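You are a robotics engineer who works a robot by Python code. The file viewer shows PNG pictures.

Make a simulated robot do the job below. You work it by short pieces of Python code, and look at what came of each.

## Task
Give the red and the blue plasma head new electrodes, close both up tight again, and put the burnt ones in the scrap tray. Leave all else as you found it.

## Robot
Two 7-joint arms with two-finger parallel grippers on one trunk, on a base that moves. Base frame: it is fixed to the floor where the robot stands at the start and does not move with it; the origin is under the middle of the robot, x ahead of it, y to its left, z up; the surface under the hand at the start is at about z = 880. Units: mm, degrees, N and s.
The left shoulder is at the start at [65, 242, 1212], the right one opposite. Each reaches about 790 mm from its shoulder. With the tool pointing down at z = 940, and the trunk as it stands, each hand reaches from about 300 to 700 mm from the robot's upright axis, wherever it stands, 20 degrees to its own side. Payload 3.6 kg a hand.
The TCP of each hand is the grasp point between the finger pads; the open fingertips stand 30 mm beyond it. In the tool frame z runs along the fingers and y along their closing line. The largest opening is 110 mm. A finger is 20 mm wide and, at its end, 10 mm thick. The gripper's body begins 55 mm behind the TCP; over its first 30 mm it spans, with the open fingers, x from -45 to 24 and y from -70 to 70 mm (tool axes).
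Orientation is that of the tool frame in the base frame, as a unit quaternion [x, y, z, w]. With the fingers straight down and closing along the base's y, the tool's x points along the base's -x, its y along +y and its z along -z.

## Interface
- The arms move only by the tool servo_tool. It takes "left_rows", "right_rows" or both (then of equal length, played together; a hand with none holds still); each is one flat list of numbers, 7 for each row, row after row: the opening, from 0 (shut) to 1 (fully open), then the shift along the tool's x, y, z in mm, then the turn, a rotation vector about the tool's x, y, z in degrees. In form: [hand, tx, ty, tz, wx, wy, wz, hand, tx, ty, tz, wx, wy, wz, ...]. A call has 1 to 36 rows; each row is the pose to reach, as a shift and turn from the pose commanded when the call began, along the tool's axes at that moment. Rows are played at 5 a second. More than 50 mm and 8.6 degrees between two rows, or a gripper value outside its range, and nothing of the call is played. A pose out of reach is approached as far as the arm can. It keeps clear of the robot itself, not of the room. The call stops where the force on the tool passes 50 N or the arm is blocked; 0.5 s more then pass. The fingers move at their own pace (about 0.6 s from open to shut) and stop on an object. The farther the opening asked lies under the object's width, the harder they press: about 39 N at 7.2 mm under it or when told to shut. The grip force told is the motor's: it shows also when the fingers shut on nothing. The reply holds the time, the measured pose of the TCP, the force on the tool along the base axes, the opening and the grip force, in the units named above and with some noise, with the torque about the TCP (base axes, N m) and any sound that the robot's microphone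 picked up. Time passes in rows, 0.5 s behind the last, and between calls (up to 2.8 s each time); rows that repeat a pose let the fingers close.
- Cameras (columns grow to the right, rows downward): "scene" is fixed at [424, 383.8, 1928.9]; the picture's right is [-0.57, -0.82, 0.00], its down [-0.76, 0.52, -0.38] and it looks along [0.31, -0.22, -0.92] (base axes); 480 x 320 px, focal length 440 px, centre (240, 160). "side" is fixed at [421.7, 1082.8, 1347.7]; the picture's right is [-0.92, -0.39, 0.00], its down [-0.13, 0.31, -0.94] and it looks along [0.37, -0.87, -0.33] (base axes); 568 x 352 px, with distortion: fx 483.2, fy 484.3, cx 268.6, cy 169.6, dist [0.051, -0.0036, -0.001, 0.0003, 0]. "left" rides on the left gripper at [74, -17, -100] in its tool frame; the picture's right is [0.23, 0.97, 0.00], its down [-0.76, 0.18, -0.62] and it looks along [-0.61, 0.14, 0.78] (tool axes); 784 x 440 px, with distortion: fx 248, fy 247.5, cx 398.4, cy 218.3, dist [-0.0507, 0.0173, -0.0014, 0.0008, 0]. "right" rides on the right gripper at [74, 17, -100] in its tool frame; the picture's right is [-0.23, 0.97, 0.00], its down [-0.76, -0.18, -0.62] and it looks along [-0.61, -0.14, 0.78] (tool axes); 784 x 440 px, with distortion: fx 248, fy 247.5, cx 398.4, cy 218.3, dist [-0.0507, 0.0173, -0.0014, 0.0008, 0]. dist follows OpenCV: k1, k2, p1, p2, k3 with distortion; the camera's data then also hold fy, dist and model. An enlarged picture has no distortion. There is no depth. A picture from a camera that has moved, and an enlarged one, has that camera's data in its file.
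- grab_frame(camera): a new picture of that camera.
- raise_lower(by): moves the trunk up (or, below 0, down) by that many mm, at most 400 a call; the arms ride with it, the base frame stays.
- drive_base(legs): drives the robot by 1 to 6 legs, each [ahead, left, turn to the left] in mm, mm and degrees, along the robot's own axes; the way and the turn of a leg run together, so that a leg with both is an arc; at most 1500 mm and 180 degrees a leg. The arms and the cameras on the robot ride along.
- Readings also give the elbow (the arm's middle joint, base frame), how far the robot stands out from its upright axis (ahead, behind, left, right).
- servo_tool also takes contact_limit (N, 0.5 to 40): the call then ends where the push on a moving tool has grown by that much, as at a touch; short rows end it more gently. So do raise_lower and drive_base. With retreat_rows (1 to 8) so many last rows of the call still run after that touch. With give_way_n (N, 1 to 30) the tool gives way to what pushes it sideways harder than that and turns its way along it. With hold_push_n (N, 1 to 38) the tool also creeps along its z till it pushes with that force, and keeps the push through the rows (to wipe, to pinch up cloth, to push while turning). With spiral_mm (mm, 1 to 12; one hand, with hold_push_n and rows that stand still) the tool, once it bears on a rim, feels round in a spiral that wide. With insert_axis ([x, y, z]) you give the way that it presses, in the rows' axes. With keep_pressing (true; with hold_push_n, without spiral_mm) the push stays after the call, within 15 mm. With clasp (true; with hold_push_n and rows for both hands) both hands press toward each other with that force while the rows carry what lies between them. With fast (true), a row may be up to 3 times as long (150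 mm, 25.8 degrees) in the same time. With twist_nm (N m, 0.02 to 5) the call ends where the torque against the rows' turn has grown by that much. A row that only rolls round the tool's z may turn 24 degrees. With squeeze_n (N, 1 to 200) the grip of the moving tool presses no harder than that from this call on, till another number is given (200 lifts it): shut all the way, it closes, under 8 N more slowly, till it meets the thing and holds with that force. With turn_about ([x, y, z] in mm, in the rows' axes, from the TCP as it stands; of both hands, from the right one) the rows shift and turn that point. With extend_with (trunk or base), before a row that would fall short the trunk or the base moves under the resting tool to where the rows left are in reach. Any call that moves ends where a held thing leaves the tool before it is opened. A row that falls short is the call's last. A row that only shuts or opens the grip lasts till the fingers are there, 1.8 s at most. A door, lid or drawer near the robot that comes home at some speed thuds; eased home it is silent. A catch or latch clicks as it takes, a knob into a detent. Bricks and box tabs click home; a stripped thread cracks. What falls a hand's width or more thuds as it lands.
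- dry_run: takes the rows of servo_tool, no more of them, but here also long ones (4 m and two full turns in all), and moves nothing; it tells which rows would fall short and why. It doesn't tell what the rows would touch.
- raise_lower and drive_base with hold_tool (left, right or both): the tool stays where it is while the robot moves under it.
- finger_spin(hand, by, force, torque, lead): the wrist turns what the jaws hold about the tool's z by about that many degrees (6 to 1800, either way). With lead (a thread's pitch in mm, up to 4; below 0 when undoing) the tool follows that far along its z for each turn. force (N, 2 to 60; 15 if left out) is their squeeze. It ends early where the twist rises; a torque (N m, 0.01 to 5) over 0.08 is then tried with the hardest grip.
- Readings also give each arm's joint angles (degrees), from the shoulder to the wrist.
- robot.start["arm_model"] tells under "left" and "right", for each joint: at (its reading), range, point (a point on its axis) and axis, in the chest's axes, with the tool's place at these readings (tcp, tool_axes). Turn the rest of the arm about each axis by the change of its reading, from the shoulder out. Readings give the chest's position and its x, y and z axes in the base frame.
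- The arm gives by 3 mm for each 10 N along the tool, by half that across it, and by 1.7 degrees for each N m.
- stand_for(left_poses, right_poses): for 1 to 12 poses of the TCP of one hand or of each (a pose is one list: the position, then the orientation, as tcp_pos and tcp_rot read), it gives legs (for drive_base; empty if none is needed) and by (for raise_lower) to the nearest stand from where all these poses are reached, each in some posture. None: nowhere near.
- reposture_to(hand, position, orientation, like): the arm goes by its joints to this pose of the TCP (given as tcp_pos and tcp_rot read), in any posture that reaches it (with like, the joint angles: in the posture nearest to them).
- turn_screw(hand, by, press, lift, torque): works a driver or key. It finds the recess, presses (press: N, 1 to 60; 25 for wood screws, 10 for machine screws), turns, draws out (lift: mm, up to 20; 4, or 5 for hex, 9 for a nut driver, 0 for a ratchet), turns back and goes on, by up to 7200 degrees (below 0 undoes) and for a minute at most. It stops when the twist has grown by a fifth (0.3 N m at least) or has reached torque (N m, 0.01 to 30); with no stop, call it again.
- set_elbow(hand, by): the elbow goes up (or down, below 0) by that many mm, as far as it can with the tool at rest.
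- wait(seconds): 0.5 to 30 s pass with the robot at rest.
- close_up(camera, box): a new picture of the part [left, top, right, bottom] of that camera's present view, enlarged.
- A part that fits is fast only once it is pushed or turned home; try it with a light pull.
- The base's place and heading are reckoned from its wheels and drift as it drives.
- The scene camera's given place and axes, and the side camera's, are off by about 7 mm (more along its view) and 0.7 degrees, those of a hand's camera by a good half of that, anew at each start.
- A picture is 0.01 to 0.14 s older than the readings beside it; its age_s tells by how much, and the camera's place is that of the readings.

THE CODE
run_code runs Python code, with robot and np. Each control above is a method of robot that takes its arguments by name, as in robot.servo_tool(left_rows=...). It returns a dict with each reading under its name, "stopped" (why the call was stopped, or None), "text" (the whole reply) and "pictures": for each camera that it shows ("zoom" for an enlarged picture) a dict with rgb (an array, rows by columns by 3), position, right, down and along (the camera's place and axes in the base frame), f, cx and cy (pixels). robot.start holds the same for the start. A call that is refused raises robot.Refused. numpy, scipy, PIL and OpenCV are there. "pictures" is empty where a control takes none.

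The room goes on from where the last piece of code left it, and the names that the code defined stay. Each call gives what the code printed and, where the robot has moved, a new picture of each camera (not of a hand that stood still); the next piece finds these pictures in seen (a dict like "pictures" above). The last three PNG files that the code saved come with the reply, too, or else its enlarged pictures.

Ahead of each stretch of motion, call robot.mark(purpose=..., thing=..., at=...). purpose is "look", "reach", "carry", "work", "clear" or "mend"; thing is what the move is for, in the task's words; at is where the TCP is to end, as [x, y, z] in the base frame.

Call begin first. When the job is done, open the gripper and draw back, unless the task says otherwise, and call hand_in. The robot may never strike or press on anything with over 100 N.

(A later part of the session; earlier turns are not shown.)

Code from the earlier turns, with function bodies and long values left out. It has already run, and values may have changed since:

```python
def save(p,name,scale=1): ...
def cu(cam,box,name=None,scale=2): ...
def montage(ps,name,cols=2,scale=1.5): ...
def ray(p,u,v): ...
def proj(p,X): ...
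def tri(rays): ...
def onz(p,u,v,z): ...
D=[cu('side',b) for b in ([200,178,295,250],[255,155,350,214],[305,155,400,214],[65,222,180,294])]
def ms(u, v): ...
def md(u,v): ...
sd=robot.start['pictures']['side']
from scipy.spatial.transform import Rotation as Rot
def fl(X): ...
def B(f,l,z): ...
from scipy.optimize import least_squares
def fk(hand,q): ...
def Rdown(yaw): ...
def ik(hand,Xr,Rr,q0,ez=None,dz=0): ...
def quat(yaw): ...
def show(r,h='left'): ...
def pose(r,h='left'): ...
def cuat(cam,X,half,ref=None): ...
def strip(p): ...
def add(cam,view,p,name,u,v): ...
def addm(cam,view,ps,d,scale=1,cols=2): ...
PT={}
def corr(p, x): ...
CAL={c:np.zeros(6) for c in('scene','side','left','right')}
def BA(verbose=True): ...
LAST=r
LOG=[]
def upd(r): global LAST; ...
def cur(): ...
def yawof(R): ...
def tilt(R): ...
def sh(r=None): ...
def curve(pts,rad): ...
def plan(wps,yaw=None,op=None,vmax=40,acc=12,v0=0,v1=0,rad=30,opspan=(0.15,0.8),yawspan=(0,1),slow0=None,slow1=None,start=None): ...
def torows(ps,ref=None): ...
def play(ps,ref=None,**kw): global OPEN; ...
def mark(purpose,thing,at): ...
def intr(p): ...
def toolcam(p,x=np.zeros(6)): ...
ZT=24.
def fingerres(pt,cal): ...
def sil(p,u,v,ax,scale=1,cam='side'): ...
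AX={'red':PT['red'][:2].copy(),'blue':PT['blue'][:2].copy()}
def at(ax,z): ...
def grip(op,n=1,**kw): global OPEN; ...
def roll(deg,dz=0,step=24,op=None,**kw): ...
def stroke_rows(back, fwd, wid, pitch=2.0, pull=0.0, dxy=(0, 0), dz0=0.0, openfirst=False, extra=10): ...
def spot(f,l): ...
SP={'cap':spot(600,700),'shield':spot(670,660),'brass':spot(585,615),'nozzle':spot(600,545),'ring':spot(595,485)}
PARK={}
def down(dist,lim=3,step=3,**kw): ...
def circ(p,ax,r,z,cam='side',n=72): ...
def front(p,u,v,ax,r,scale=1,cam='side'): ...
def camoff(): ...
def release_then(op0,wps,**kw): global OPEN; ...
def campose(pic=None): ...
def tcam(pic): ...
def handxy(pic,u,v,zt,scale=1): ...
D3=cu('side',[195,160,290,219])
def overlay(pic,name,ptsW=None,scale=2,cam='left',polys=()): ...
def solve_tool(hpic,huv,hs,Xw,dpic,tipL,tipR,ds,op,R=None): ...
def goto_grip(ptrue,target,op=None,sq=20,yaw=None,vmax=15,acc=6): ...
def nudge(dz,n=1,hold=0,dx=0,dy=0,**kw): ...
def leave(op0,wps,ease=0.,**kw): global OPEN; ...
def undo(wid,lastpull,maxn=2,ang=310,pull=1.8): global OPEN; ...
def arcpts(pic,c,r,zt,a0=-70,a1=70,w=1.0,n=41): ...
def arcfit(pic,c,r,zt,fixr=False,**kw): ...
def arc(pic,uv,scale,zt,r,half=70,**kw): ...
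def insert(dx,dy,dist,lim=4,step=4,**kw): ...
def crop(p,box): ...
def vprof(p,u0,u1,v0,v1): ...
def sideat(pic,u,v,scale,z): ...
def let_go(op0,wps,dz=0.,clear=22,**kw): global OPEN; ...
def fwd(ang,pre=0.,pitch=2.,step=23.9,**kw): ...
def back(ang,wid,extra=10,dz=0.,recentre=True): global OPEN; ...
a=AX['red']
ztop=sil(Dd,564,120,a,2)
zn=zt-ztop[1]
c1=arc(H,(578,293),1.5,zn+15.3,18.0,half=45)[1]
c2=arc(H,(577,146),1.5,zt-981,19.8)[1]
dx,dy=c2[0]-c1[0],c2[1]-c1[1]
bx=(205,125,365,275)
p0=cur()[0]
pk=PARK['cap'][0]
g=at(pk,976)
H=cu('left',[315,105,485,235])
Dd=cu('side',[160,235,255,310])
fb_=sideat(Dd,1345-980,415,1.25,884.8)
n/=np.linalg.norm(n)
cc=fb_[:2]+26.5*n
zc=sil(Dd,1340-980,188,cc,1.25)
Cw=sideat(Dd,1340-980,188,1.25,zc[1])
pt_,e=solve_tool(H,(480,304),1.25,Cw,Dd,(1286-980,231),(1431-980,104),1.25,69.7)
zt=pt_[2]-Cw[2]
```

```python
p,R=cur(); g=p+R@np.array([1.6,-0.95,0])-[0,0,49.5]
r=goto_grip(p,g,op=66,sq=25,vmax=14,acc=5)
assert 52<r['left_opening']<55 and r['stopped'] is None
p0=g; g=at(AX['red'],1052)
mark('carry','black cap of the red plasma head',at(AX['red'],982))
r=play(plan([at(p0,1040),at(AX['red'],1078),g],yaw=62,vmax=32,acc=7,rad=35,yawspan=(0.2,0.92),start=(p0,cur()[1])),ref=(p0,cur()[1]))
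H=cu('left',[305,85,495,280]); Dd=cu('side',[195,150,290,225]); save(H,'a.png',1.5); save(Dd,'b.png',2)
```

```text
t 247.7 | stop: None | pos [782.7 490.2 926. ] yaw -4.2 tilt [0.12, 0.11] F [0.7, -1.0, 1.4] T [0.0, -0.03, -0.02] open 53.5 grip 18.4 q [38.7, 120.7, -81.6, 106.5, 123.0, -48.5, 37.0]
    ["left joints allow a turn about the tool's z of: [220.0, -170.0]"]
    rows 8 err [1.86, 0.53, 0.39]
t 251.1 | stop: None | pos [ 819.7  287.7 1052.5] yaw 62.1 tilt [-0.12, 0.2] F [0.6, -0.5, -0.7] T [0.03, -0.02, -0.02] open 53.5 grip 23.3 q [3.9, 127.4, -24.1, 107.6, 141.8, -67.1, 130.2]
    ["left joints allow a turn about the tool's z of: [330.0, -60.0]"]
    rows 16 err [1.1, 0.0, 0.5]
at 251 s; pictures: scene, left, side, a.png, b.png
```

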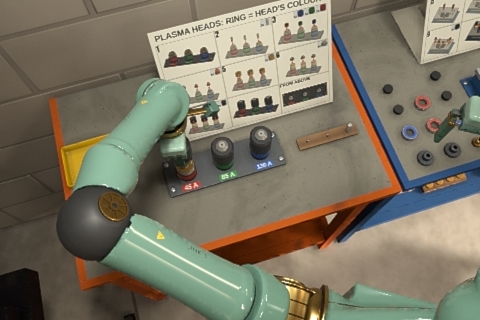

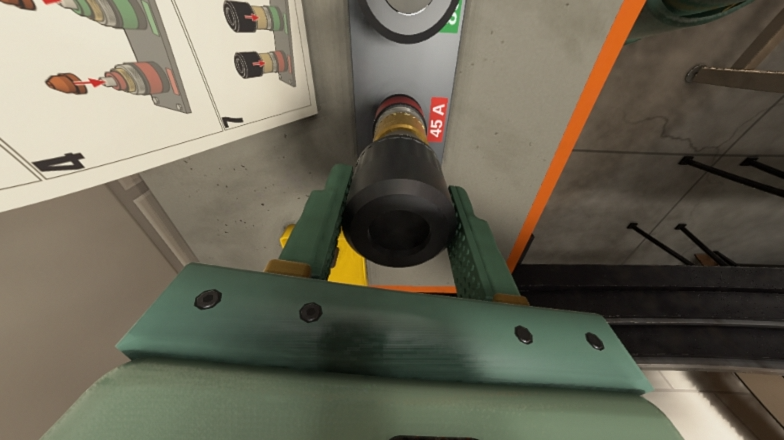

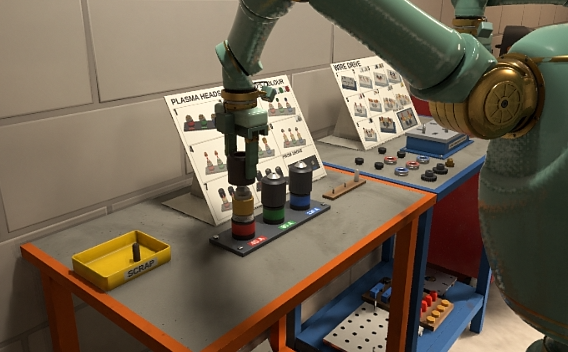

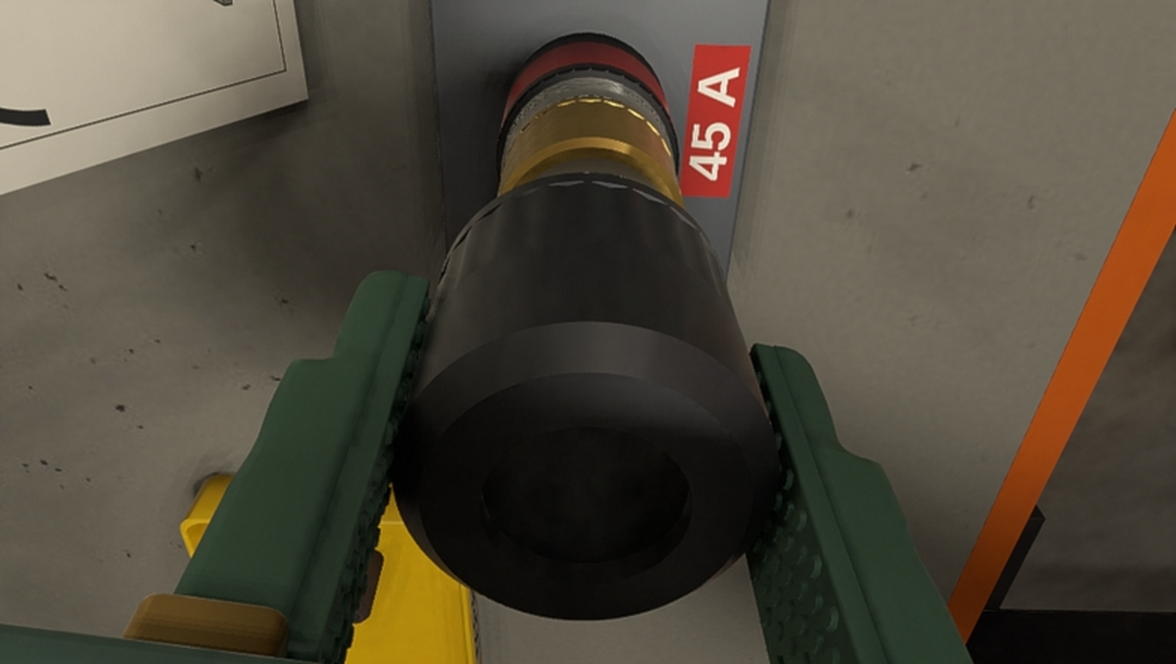

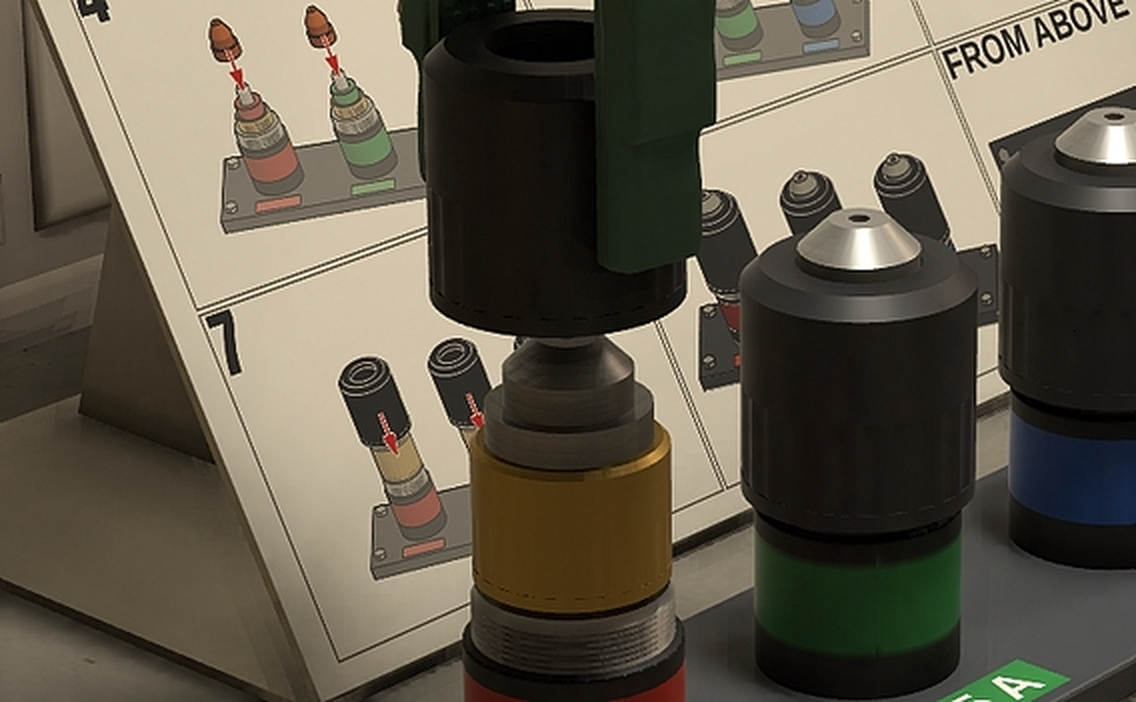

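```python
a=AX['red']; zb=front(Dd,558,336,a,26.5,2); e1,e2=sil(Dd,429,290,a,2),sil(Dd,686,286,a,2); b1,b2=sil(Dd,471,460,a,2),sil(Dd,671,456,a,2); print(zb,e1,e2,b1,b2,sil(Dd,423,70,a,2))
side_off=(b1[0]+b2[0])/2-(e1[0]+e2[0])/2
n=a-sd['position'][:2]; n/=np.linalg.norm(n); sdir=(cur()[1].T@np.array([n[1],-n[0],0]))[:2]; print(side_off,sdir)
for ztp in (-14.5,-16.):
    zbt=ztp+55.6; zt=zb+zbt
    print(ztp,zt,'top',arc(H,(587,372),1.5,ztp,22.5)[1],'bottom',arc(H,(587,173),1.5,zbt,27,half=40)[1],'brass top',arc(H,(586,149),1.5,zt-981,19.8,half=45)[1],'brass ch',arc(H,(586,137),1.5,zt-979,21.3,half=50)[1])
```

```text
1013.4 [ -28.8 1014.1] [  25.2 1013.8] [-21.  975.3] [ 21.6 975.1] [ -28.6 1062.7]
2.0742438694825296 [0.8 0.6]
-14.5 1054.5 top [-0.26, -0.1, 22.66, 0.04] bottom [-0.32, -0.17, 26.99, 0.05] brass top [1.94, 0.99, 18.71, 0.09] brass ch [0.76, 1.42, 21.33, 0.05]
-16.0 1053.0 top [1.06, -0.43, 22.25, 0.04] bottom [0.38, -0.32, 26.82, 0.04] brass top [2.5, 0.84, 18.61, 0.09] brass ch [1.33, 1.32, 21.22, 0.04]
at 251 s; pictures: none, as the robot has not moved
```

```python
mark('work','black cap onto the red plasma head',at(AX['red'],982))
r=insert(1.25,1.65,79,lim=5,step=5)
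Dd=cu('side',[205,165,300,240]); save(Dd,'b.png',2)
```

```text
t 254.7 | stop: stopped in row 15 (left hand): the force on the tool changed by as much as was asked; the commanded pose now lies on the row's line, as far along as the tool got | pos [817.3 287.8 987.2] yaw 62.1 tilt [0.1, 0.06] F [2.0, 0.0, -1.3] T [0.02, -0.03, 0.01] open 53.5 grip 23.5 q [-4.5, 121.9, -23.0, 108.2, 131.1, -57.9, 132.4]
    ["left joints allow a turn about the tool's z of: [320.0, -70.0]", "stopped in row 15 (left hand): the force on the tool changed by as much as was asked; the commanded pose now lies on the row's line, as far along as the tool got"]
    went 65.3
at 255 s; pictures: scene, left, side, b.png
```

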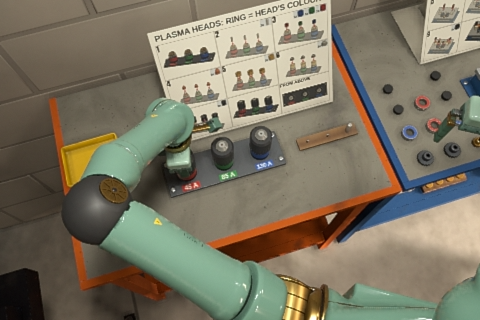

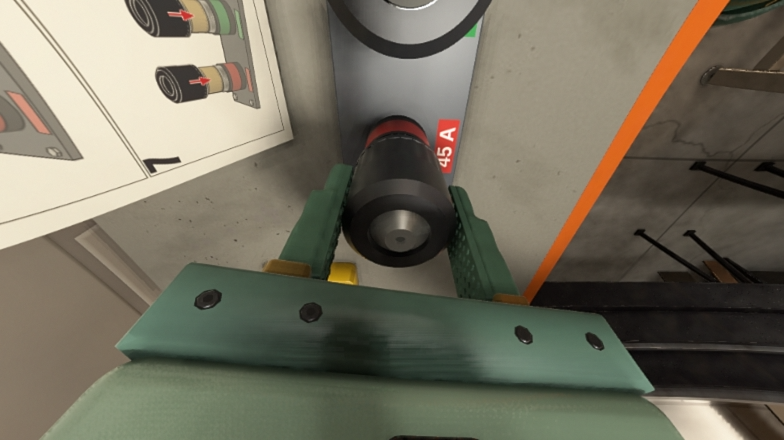

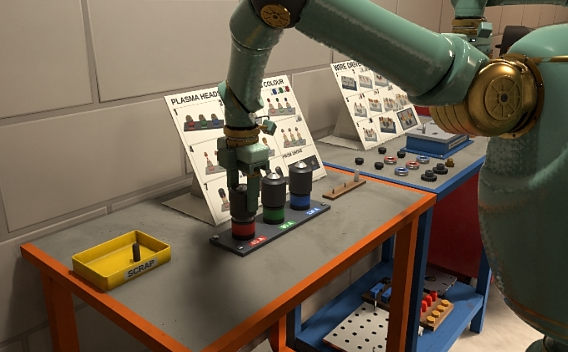

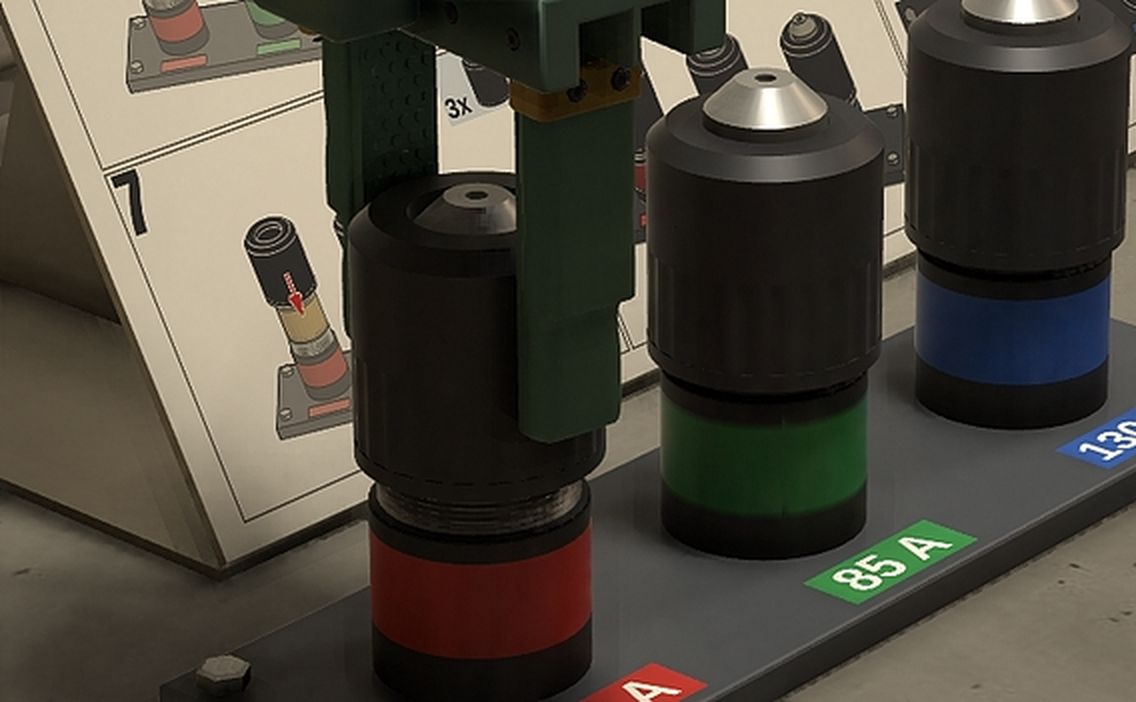

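```python
print(front(Dd,480,500,AX['red'],26.5,2))
r=fwd(300,pre=3,twist_nm=0.12)
Dd=cu('side',[205,165,300,240]); save(Dd,'b.png',2)
```

```text
945.0
t 258.0 | stop: None | pos [818.5 288.1 981.9] yaw 121.8 tilt [-0.14, 0.21] F [3.0, 2.8, 1.9] T [-0.04, 0.06, 0.03] open 53.5 grip 23.3 q [33.6, 98.1, -39.0, 107.8, 120.2, -90.8, -148.9]
    ["left joints allow a turn about the tool's z of: [20.0, -360.0]"]
    sank 5.3 turned 281.3
at 258 s; pictures: scene, left, side, b.png
```

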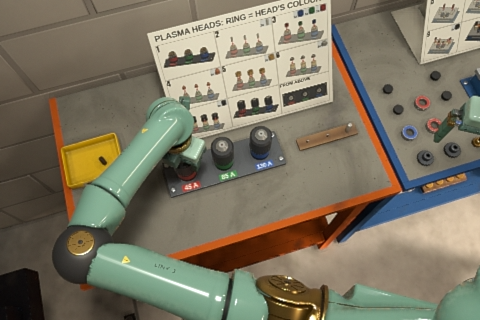

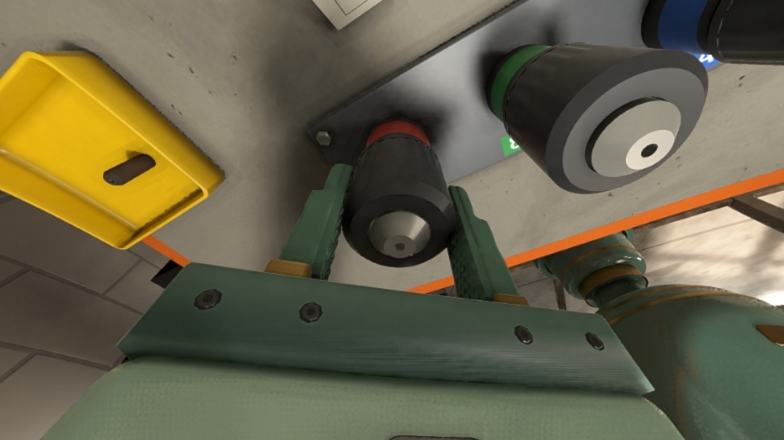

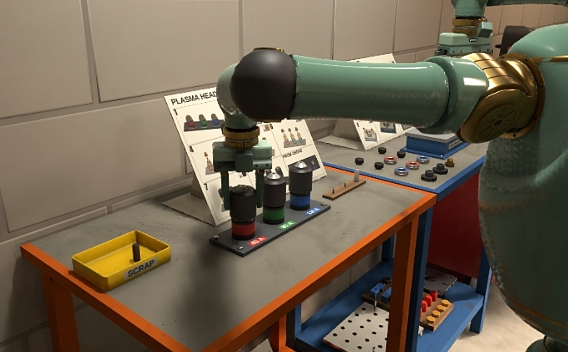

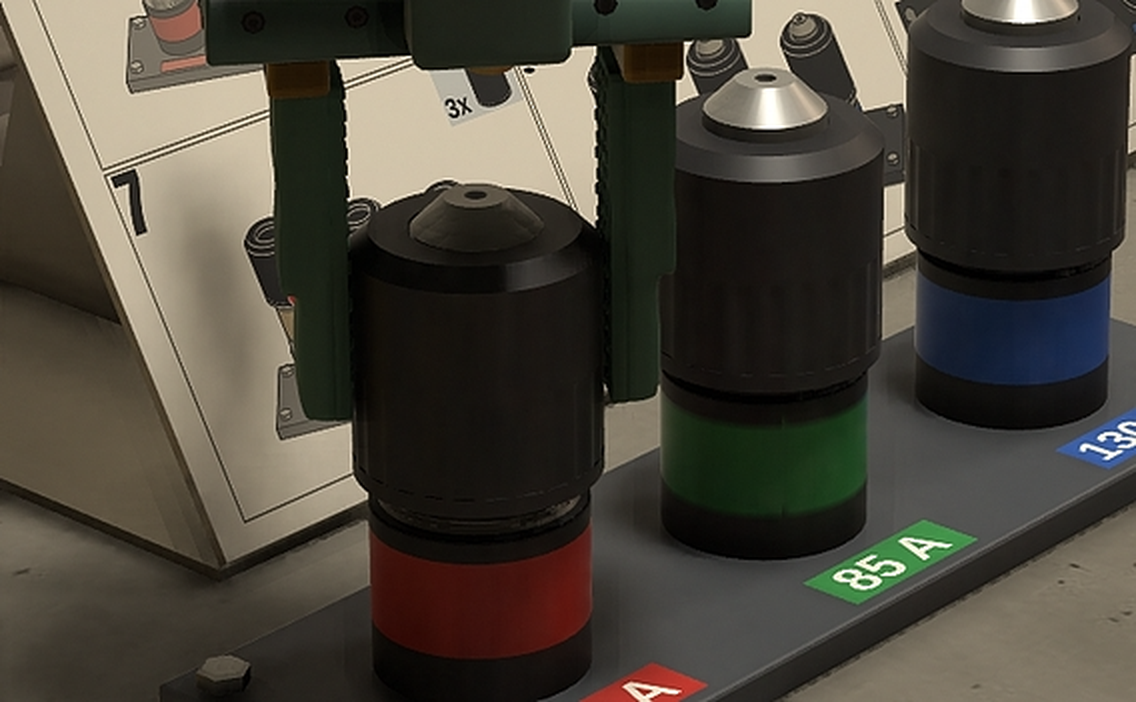

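```python
back(-295,53.5,dz=-0.5)
r=fwd(295,twist_nm=0.1)
if r['stopped'] is None:
    back(-295,53.5); r=fwd(295,twist_nm=0.1)
Dd=cu('side',[200,178,295,250]); bx=(180,15,345,260); montage([crop(x,bx) for x in (D[0],Dd)],'a.png',cols=2,scale=3)
```

```text
t 263.1 | stop: None | pos [818.2 288.  981.5] yaw 57.2 tilt [0.1, 0.05] F [1.0, -1.7, 0.1] T [-0.03, -0.05, 0.03] open 52.9 grip 23.1 q [-7.4, 123.7, -23.1, 107.9, 132.3, -54.4, 125.2]
    ["left joints allow a turn about the tool's z of: [320.0, -80.0]"]
t 266.2 | stop: None | pos [818.1 288.1 980.7] yaw 122.1 tilt [-0.04, 0.16] F [1.8, -2.0, -0.3] T [0.0, 0.01, 0.0] open 52.9 grip 23.1 q [32.2, 98.3, -38.4, 107.7, 119.8, -89.7, -149.1]
    ["left joints allow a turn about the tool's z of: [20.0, -360.0]"]
    sank 0.8 turned 274.3
t 270.3 | stop: None | pos [817.7 287.9 980.4] yaw 57.4 tilt [-0.06, 0.1] F [-0.8, 0.9, -0.6] T [0.05, 0.02, 0.01] open 52.9 grip 22.9 q [-6.8, 122.4, -22.7, 107.8, 131.3, -55.7, 126.4]
    ["left joints allow a turn about the tool's z of: [320.0, -80.0]"]
t 273.5 | stop: None | pos [819.6 288.2 978.6] yaw 122.1 tilt [-0.06, -0.1] F [2.0, 0.2, -0.7] T [0.04, -0.03, 0.07] open 52.8 grip 22.4 q [31.9, 98.3, -38.3, 107.7, 119.6, -89.3, -149.2]
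    ["left joints allow a turn about the tool's z of: [20.0, -360.0]"]
    sank 1.8 turned 275.6
at 273 s; pictures: scene, left, side, a.png
```

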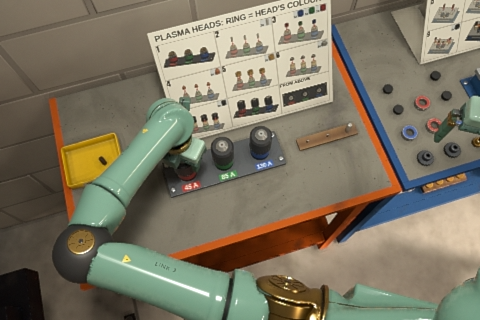

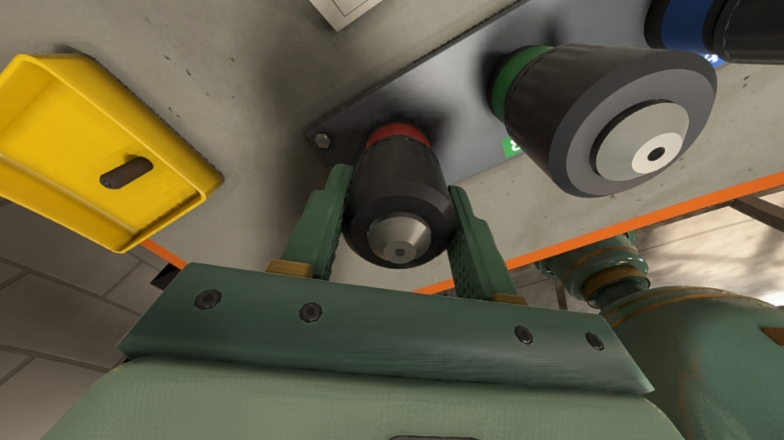

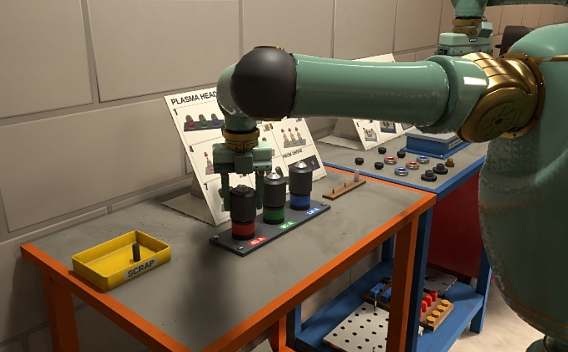

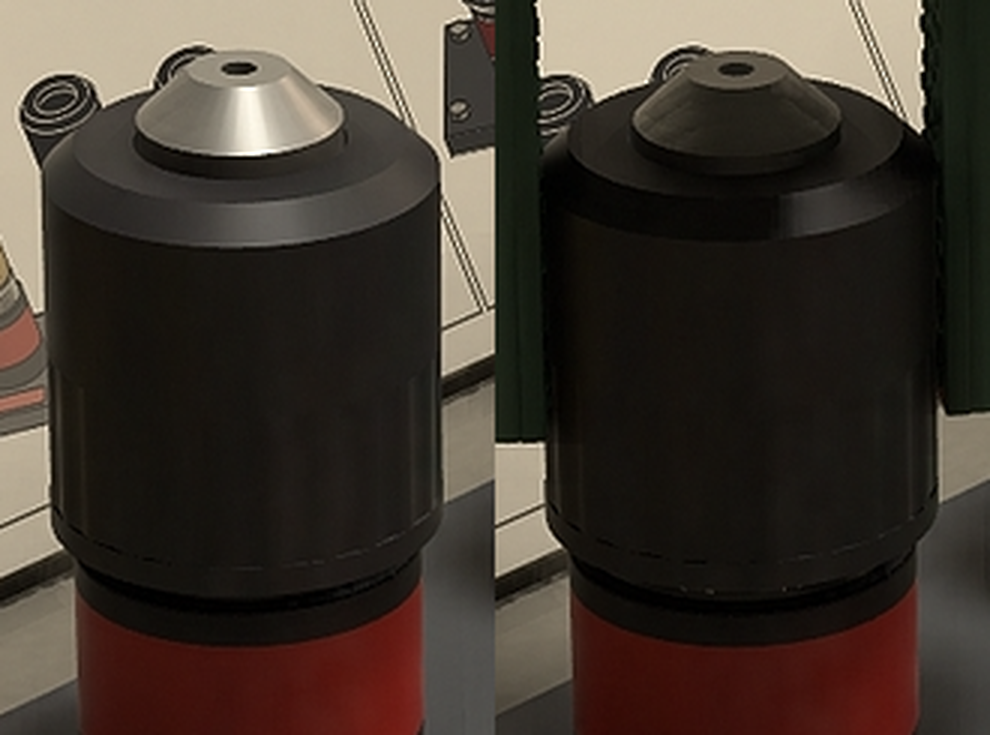

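```python
back(-255,53.5)
r=fwd(255,step=12,twist_nm=0.25,squeeze_n=200)
```

```text
t 277.2 | stop: None | pos [817.9 289.2 978.8] yaw 17.1 tilt [0.21, 0.15] F [-1.2, 0.9, 1.2] T [-0.07, -0.01, 0.06] open 53.6 grip 23.1 q [1.7, 112.5, -21.8, 107.8, 124.3, -68.4, 95.5]
    ["left joints allow a turn about the tool's z of: [280.0, -120.0]"]
t 281.2 | stop: stopped in row 18 (left hand): the torque grew by the amount asked; the commanded pose is now the measured one | pos [819.5 286.7 978.1] yaw -169.7 tilt [-0.22, -0.13] F [-0.4, 2.2, 2.2] T [0.01, -0.04, -0.37] open 53.3 grip 37.8 q [26.6, 99.3, -34.2, 107.4, 120.0, -87.4, -82.1]
    ["left joints allow a turn about the tool's z of: [90.0, -300.0]", 'stopped in row 18 (left hand): the torque grew by the amount asked; the commanded pose is now the measured one']
    sank 0.7 turned 177.6
at 281 s; pictures: scene, left, side
```

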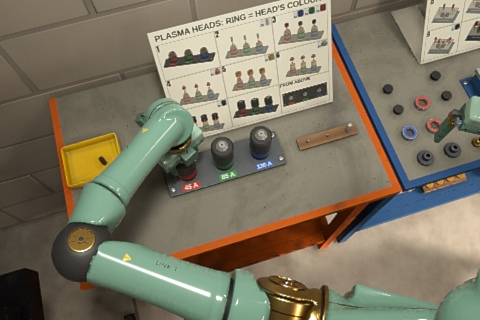

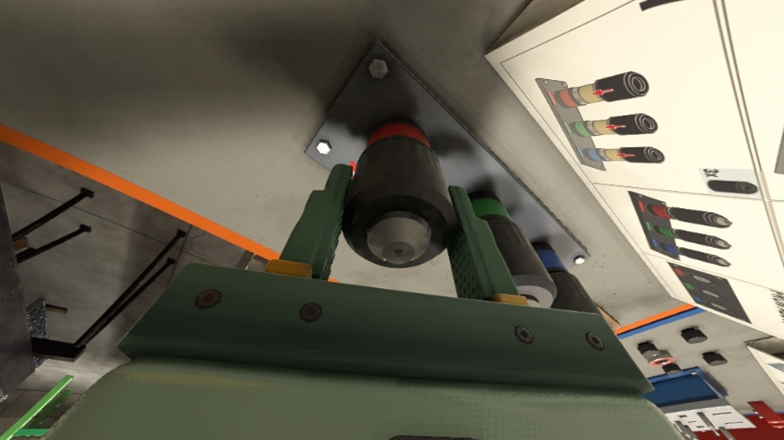

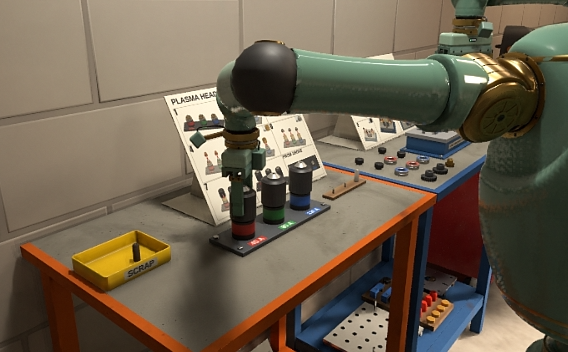

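```python
r=fwd(7,step=2.4)
```

```text
t 282.0 | stop: None | pos [819.5 286.6 978. ] yaw -175.3 tilt [-0.22, -0.12] F [0.7, -0.7, 0.4] T [0.0, -0.04, 0.35] open 53.3 grip 38.5 q [27.1, 99.4, -34.7, 107.5, 119.9, -87.3, -87.9]
    ["left joints allow a turn about the tool's z of: [80.0, -310.0]"]
    sank 0.1 turned 5.8
at 282 s; pictures: scene, left, side
```

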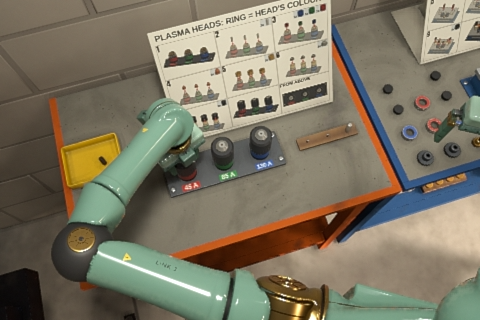

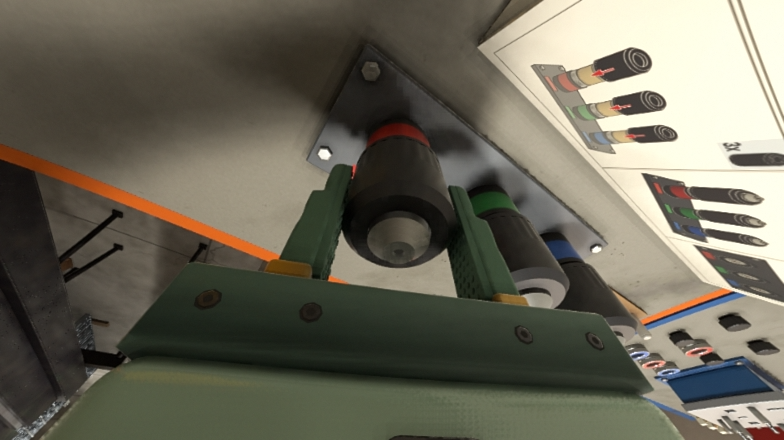

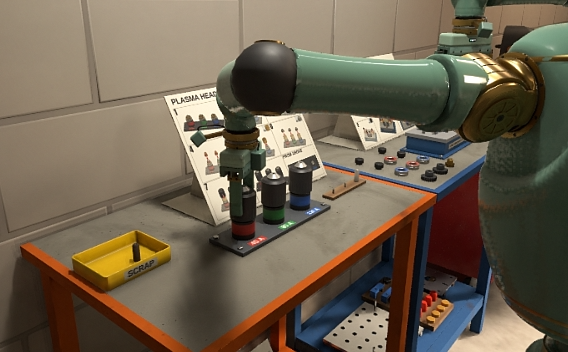

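```python
def nip(first=3,step=2.5,goal=0.48,maxn=8):
    r=fwd(first,step=2.5); k=0
    while r['left_torque'][2]<goal and k<maxn and r['stopped'] is None:
        r=fwd(step if r['left_torque'][2]<0.41 else 1.2,step=2.5); k+=1
    return r
r=nip()
Dd=cu('side',[200,178,295,250]); bx=(180,15,345,260); montage([crop(x,bx) for x in (D[0],Dd)],'a.png',cols=2,scale=3)
```

```text
t 282.7 | stop: None | pos [819.6 286.6 978. ] yaw -177.6 tilt [-0.23, -0.12] F [1.4, -2.6, 0.9] T [0.02, 0.03, 0.92] open 53.3 grip 37.9 q [27.2, 99.3, -34.8, 107.4, 120.0, -87.5, -90.0]
    ["left joints allow a turn about the tool's z of: [80.0, -310.0]"]
    sank 0.0 turned 2.1
at 283 s; pictures: scene, side, a.png
```

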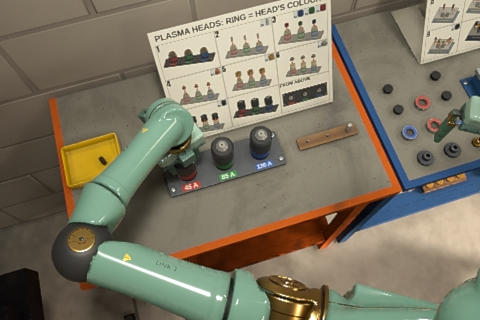

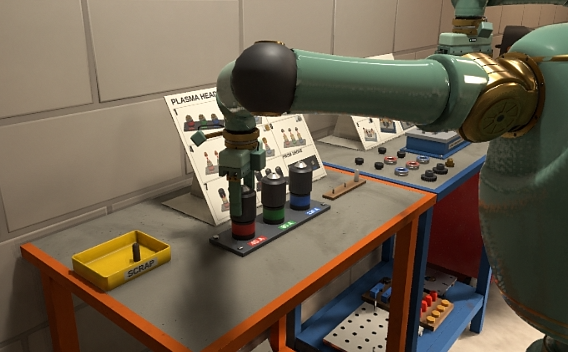

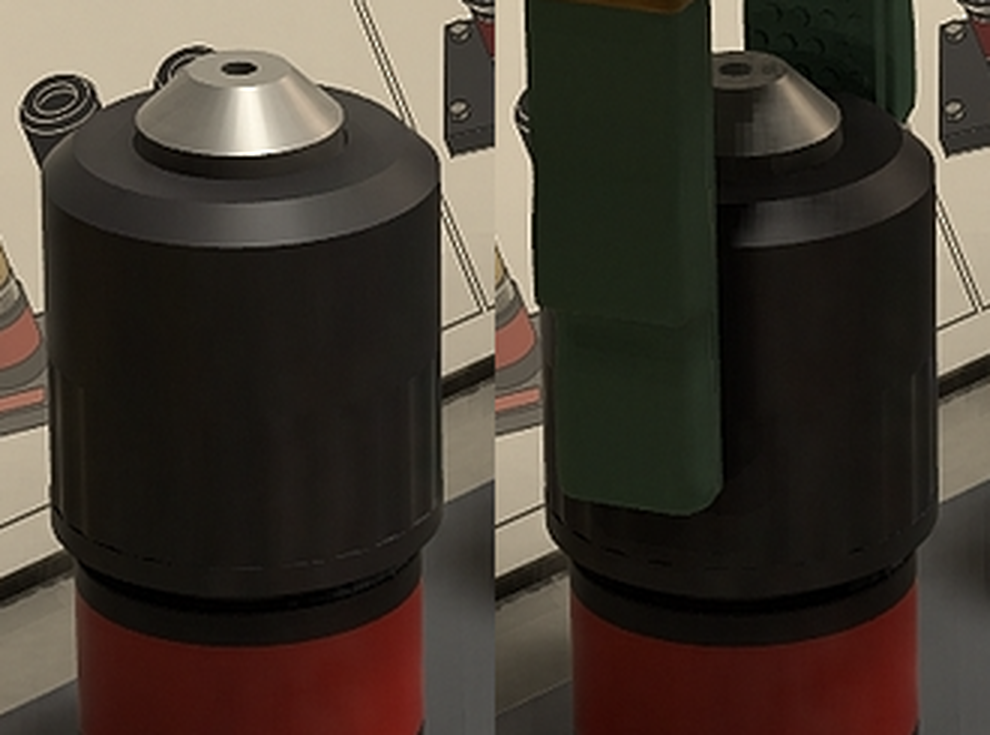

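```python
print({k for l in LOG for k in l.keys()}-set(robot.start.keys()))
def cmdpose():
    """commanded pose: the measured one plus the wind-up under the present torque"""
    p,R=cur(); tz=LAST['left_torque'][2]
    return p,Rot.from_euler('z',-1.7*tz if abs(tz)>0.15 else 0,degrees=True).as_matrix()@R
YB=-71.; SPR=dict(SP)
SP={'cap':spot(545,175),'brass':spot(550,285),'shield':spot(620,215),'nozzle':spot(598,352),'tray2':spot(790,752)}
p,R=cmdpose(); Rm=cur()[1]; g=at(AX['blue'],1036)
mark('reach','black cap of the blue plasma head',at(AX['blue'],976))
ps=[(0,p,Rot.from_euler('z',-0.2,degrees=True).as_matrix()@Rm),(68,p,Rm)]; OPEN=68
ps+=plan([at(p,1058),at(AX['blue'],1058),g],yaw=-251,op=72,vmax=32,acc=7,rad=25,slow0=(40,14),yawspan=(0.2,0.92),start=(p,Rm))
print(robot.dry_run(left_rows=torows(ps,(p,R)))['text'])
r=play(ps,ref=(p,R))
H=cu('left',[325,125,475,225]); Dd=cu('side',[255,135,350,194]); montage([H,Dd],'a.png',scale=1.25)
```

```text
{'left_mean force', 'stopped in row 4 (left hand)', 'stopped in row 5 (left hand)', 'stopped in row 18 (left hand)', 'stopped in row 12 (left hand)', 'stopped in row 8 (left hand)', 'stopped in row 16 (left hand)', "left joints allow a turn about the tool's z of", 'fingers rolled', 'stopped in row 7 (left hand)', 'strokes', 'stopped in row 15 (left hand)', 'right_mean force'}
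every row is in reach
t 286.8 | stop: None | pos [ 761.9  105.7 1037.1] yaw 108.8 tilt [0.03, -0.16] F [-0.4, 0.8, -0.9] T [-0.03, -0.02, 0.0] open 71.1 grip 0.1 q [64.4, 60.4, -44.0, 106.7, 134.4, -141.7, -108.3]
    ["left joints allow a turn about the tool's z of: [80.0, -300.0]"]
    rows 19 err [0.93, -0.19, 1.1]
at 287 s; pictures: scene, left, side, a.png
```

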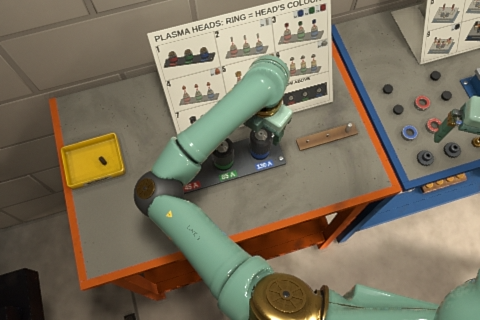

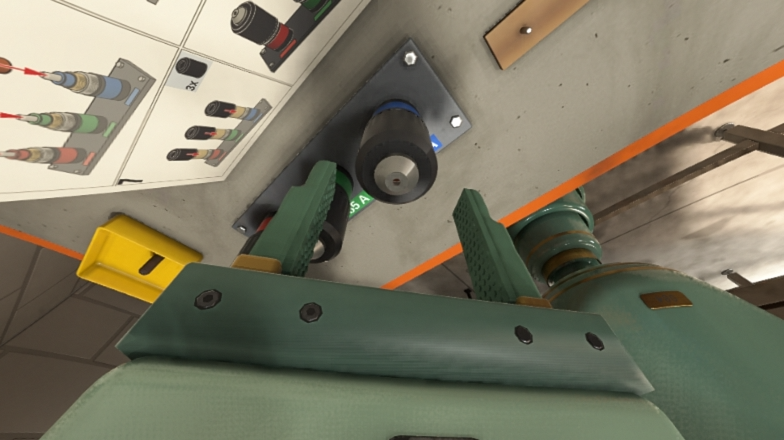

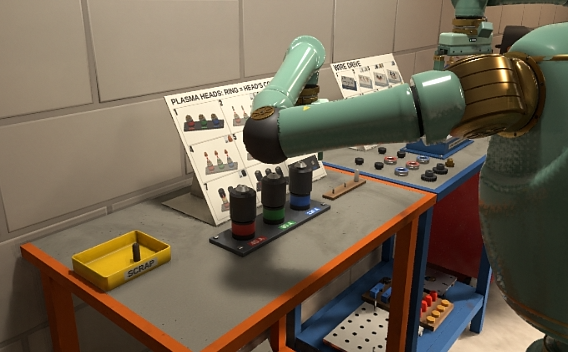

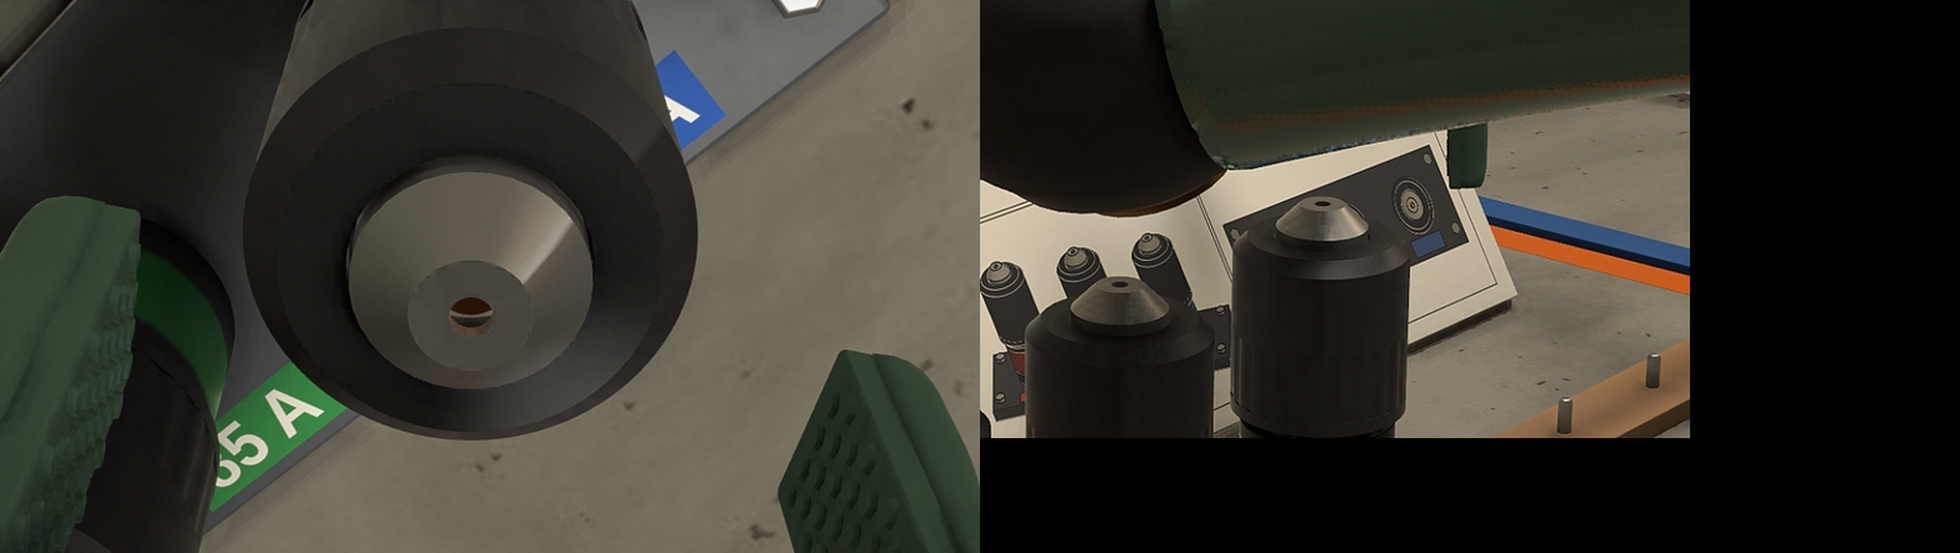

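```python
for l in LOG[-1:]+[l for l in LOG if abs(l['t']-167)<0.3]+[l for l in LOG if abs(l['t']-282.7)<0.2]: print(l['t'],l['left_elbow'],fl(np.array(l['left_elbow'])),l['left_tcp_pos'],l['chest position'])
p,R=cur(); cs=corr(strip(Dd),CAL['side']); ch=tcam(H)
def res(x): return [*((proj(ch,R.T@(PT['blue']-x))-((np.array([471,316.5])+.5)/1.25-.5))/1.5),*((proj(cs,x+R@np.array([-9.6,71.1/2+1,ZT]))-((np.array([1450-980,187])+.5)/1.25-.5))/.7)]
s=least_squares(res,p); pt_=s.x; print(pt_,s.fun,R.T@(PT['blue']-pt_))
```

```text
286.8 [722.0, 378.4, 1133.4] [ 576.8  576.  1133.4] [761.9, 105.7, 1037.1] [224.6, 183.9, 1212.5]
167.0 [715.6, 280.0, 1109.1] [ 600.   480.1 1109.1] [715.0, -9.5, 938.2] [224.3, 184.6, 1206.5]
282.7 [665.2, 521.0, 1250.6] [ 480.2  695.2 1250.6] [819.6, 286.6, 978.0] [224.9, 183.8, 1211.7]
[ 759.7  105.5 1036.8] [-0.4 -0.1 -0.6  0.1] [-0.1 -1.4 33.4]
at 287 s; pictures: none, as the robot has not moved
```

```python
r=goto_grip(pt_,at(AX['blue'],975.5),op=64,sq=200,vmax=18,acc=6)
assert 52<r['left_opening']<55 and r['stopped'] is None and np.linalg.norm(r['left_contact_force'])<10
mark('work','black cap of the blue plasma head',at(AX['blue'],984))
ang=[-6,-18]+list(np.linspace(-18,-262,12)[1:]); rows=[]
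for x in ang: rows+=[0,0,0,2*x/360,0,0,x]
r=upd(robot.servo_tool(left_rows=[float(x) for x in rows])); sh(); print(r['left_elbow'])
```

```text
t 289.2 | stop: None | pos [760.4 106.7 975. ] yaw 109.0 tilt [0.27, 0.37] F [1.9, -1.5, 2.2] T [0.0, 0.0, -0.01] open 52.9 grip 39.1 q [52.0, 58.0, -38.8, 106.2, 120.8, -134.5, -116.3]
    ["left joints allow a turn about the tool's z of: [70.0, -300.0]"]
    rows 9 err [-0.57, 0.81, -0.5]
t 292.3 | stop: None | pos [762.  106.3 976.5] yaw 11.6 tilt [0.26, -0.32] F [0.3, -4.7, -0.5] T [-0.22, -0.25, 0.0] open 52.9 grip 38.5 q [78.8, 66.7, -74.7, 106.4, 117.7, -109.6, 135.2]
    ["left joints allow a turn about the tool's z of: [330.0, -40.0]"]
[724.5, 395.5, 1170.8]
at 292 s; pictures: scene, left, side
```

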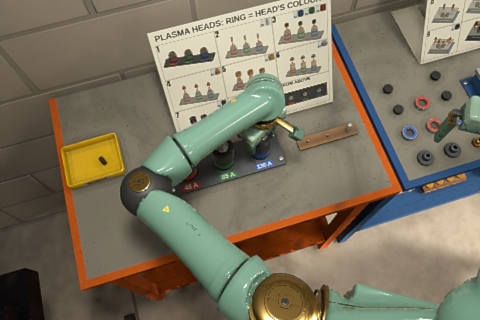

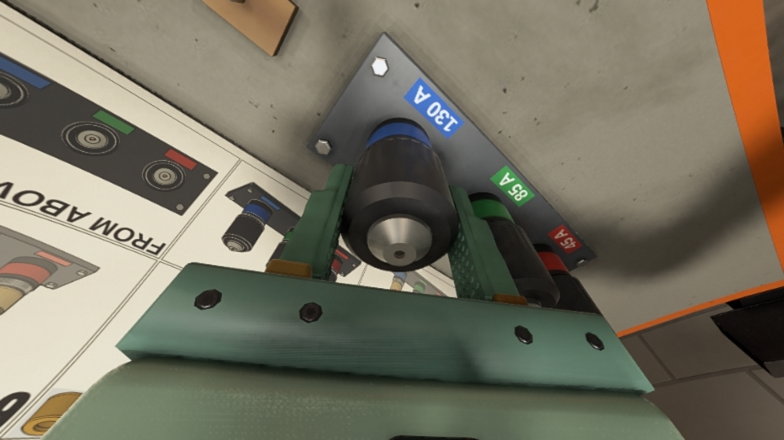

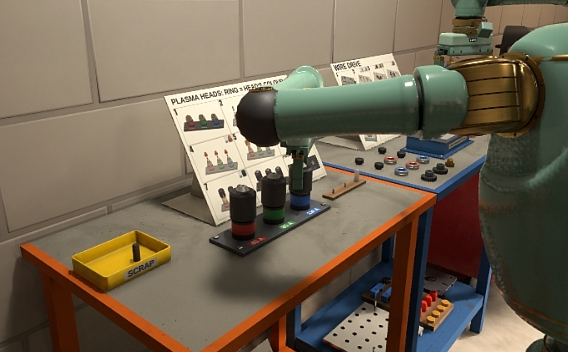

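```python
def ustroke(bk,fw,wid,pull=0.,sq=25):
    global OPEN
    p,R=cur(); Fb=np.array(LAST['left_contact_force']); d=R.T@np.array([Fb[0],Fb[1],0])*0.1 if np.hypot(*Fb[:2])>3 else np.zeros(3)
    rows=stroke_rows(bk,-fw,wid,pitch=2,pull=pull,dxy=d[:2],openfirst=True)
    r=upd(robot.servo_tool(left_rows=rows,squeeze_n=sq)); OPEN=0; sh(); print('    elbow',r['left_elbow']); return r
for bk,pull in ((275,0),(285,0),(285,2)):
    r=ustroke(bk,285,53.5,pull)
    if r['stopped']: break
Dd=cu('side',[255,155,350,214]); save(Dd,'a.png',1.5)
```

```text
t 299.5 | stop: None | pos [763.5 106.4 977.6] yaw 21.4 tilt [0.13, -0.09] F [2.3, -3.3, -0.7] T [-0.02, 0.01, -0.02] open 53.5 grip 22.3 q [81.9, 66.9, -78.3, 106.3, 118.1, -108.3, 144.3]
    ["left joints allow a turn about the tool's z of: [340.0, -30.0]"]
    elbow [722.6, 395.3, 1177.1]
t 306.6 | stop: None | pos [761.3 106.6 979.7] yaw 21.4 tilt [0.23, 0.04] F [-0.3, 0.7, -0.4] T [-0.19, -0.13, -0.03] open 53.1 grip 23.0 q [83.7, 66.9, -80.2, 106.3, 118.3, -107.7, 144.3]
    ["left joints allow a turn about the tool's z of: [340.0, -30.0]"]
    elbow [724.0, 395.1, 1175.2]
t 313.7 | stop: None | pos [762.1 107.  983.8] yaw 21.3 tilt [0.2, 0.15] F [-0.1, 0.7, -0.8] T [0.0, -0.01, -0.01] open 53.3 grip 23.0 q [84.6, 66.9, -80.5, 106.5, 119.3, -108.6, 144.9]
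    ["left joints allow a turn about the tool's z of: [340.0, -30.0]"]
    elbow [722.4, 396.7, 1180.3]
at 314 s; pictures: scene, left, side, a.png
```

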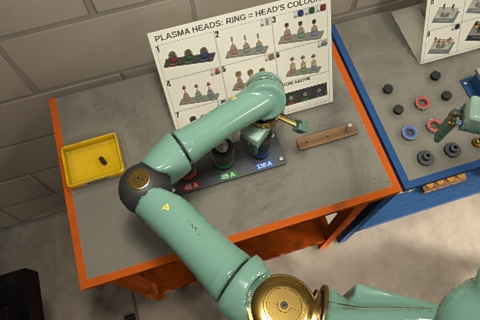

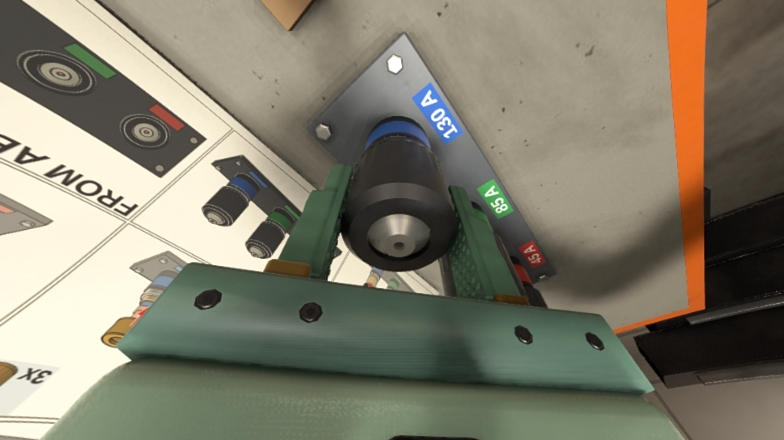

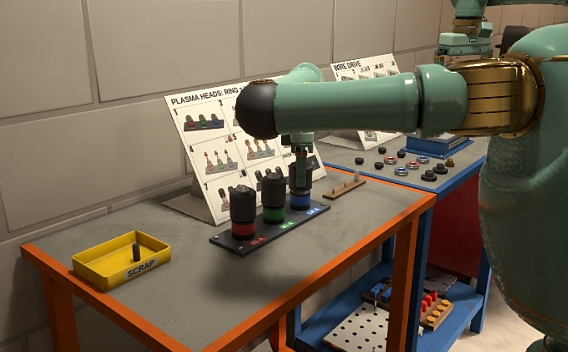

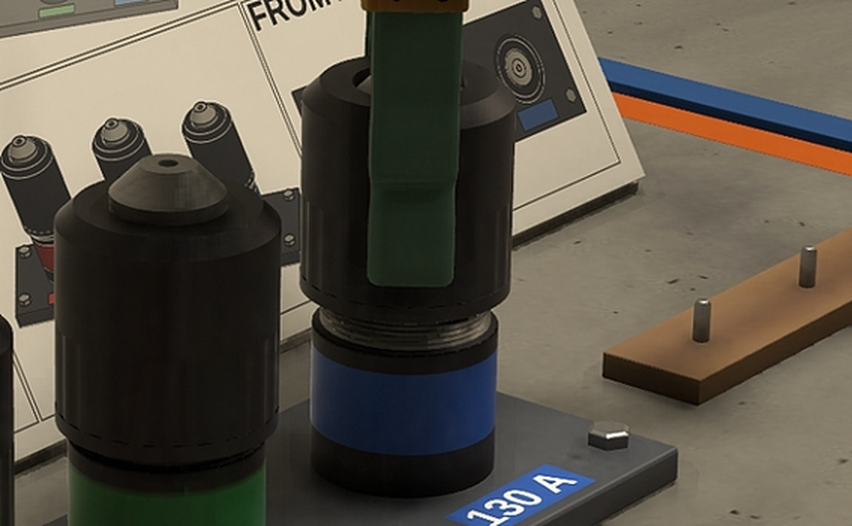

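```python
AX['blue']=np.array([761.5,106.4]); p0=cur()[0]
mark('carry','black cap of the blue plasma head',at(SP['cap'],925))
ps=plan([at(p0,1078),at(SP['cap'],1015),at(SP['cap'],931)],yaw=-25,vmax=32,acc=7,rad=26,yawspan=(0.22,0.85),slow0=(45,13))
print(robot.dry_run(left_rows=torows(ps))['text'])
r=play(ps)
if r['stopped'] is None: r=down(12,lim=2.5)
PARK['cap']=cur(); print(r['left_elbow'])
Dd=cu('side',[255,155,350,214]); save(Dd,'a.png',1.5); Db1=Dd
```

```text
every row is in reach
t 317.7 | stop: None | pos [571.1   4.8 930.4] yaw -25.2 tilt [0.02, 0.11] F [-0.5, -0.2, -0.4] T [0.02, -0.01, -0.01] open 53.3 grip 23.2 q [74.8, 39.8, -80.3, 116.7, 110.2, -114.2, 136.9]
    ["left joints allow a turn about the tool's z of: [330.0, -40.0]"]
    rows 18 err [-1.29, -0.21, -0.6]
t 319.1 | stop: stopped in row 4 (left hand): the force on the tool changed by as much as was asked; the commanded pose now lies on the row's line, as far along as the tool got | pos [570.3   5.8 923.8] yaw -25.2 tilt [-0.09, 0.14] F [0.4, -0.7, -0.8] T [0.02, 0.0, 0.0] open 53.3 grip 23.3 q [73.8, 39.7, -80.5, 116.2, 108.8, -113.4, 136.2]
    ["left joints allow a turn about the tool's z of: [330.0, -40.0]", "stopped in row 4 (left hand): the force on the tool changed by as much as was asked; the commanded pose now lies on the row's line, as far along as the tool got"]
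[712.5, 259.5, 1108.3]
at 319 s; pictures: scene, left, side, a.png
```

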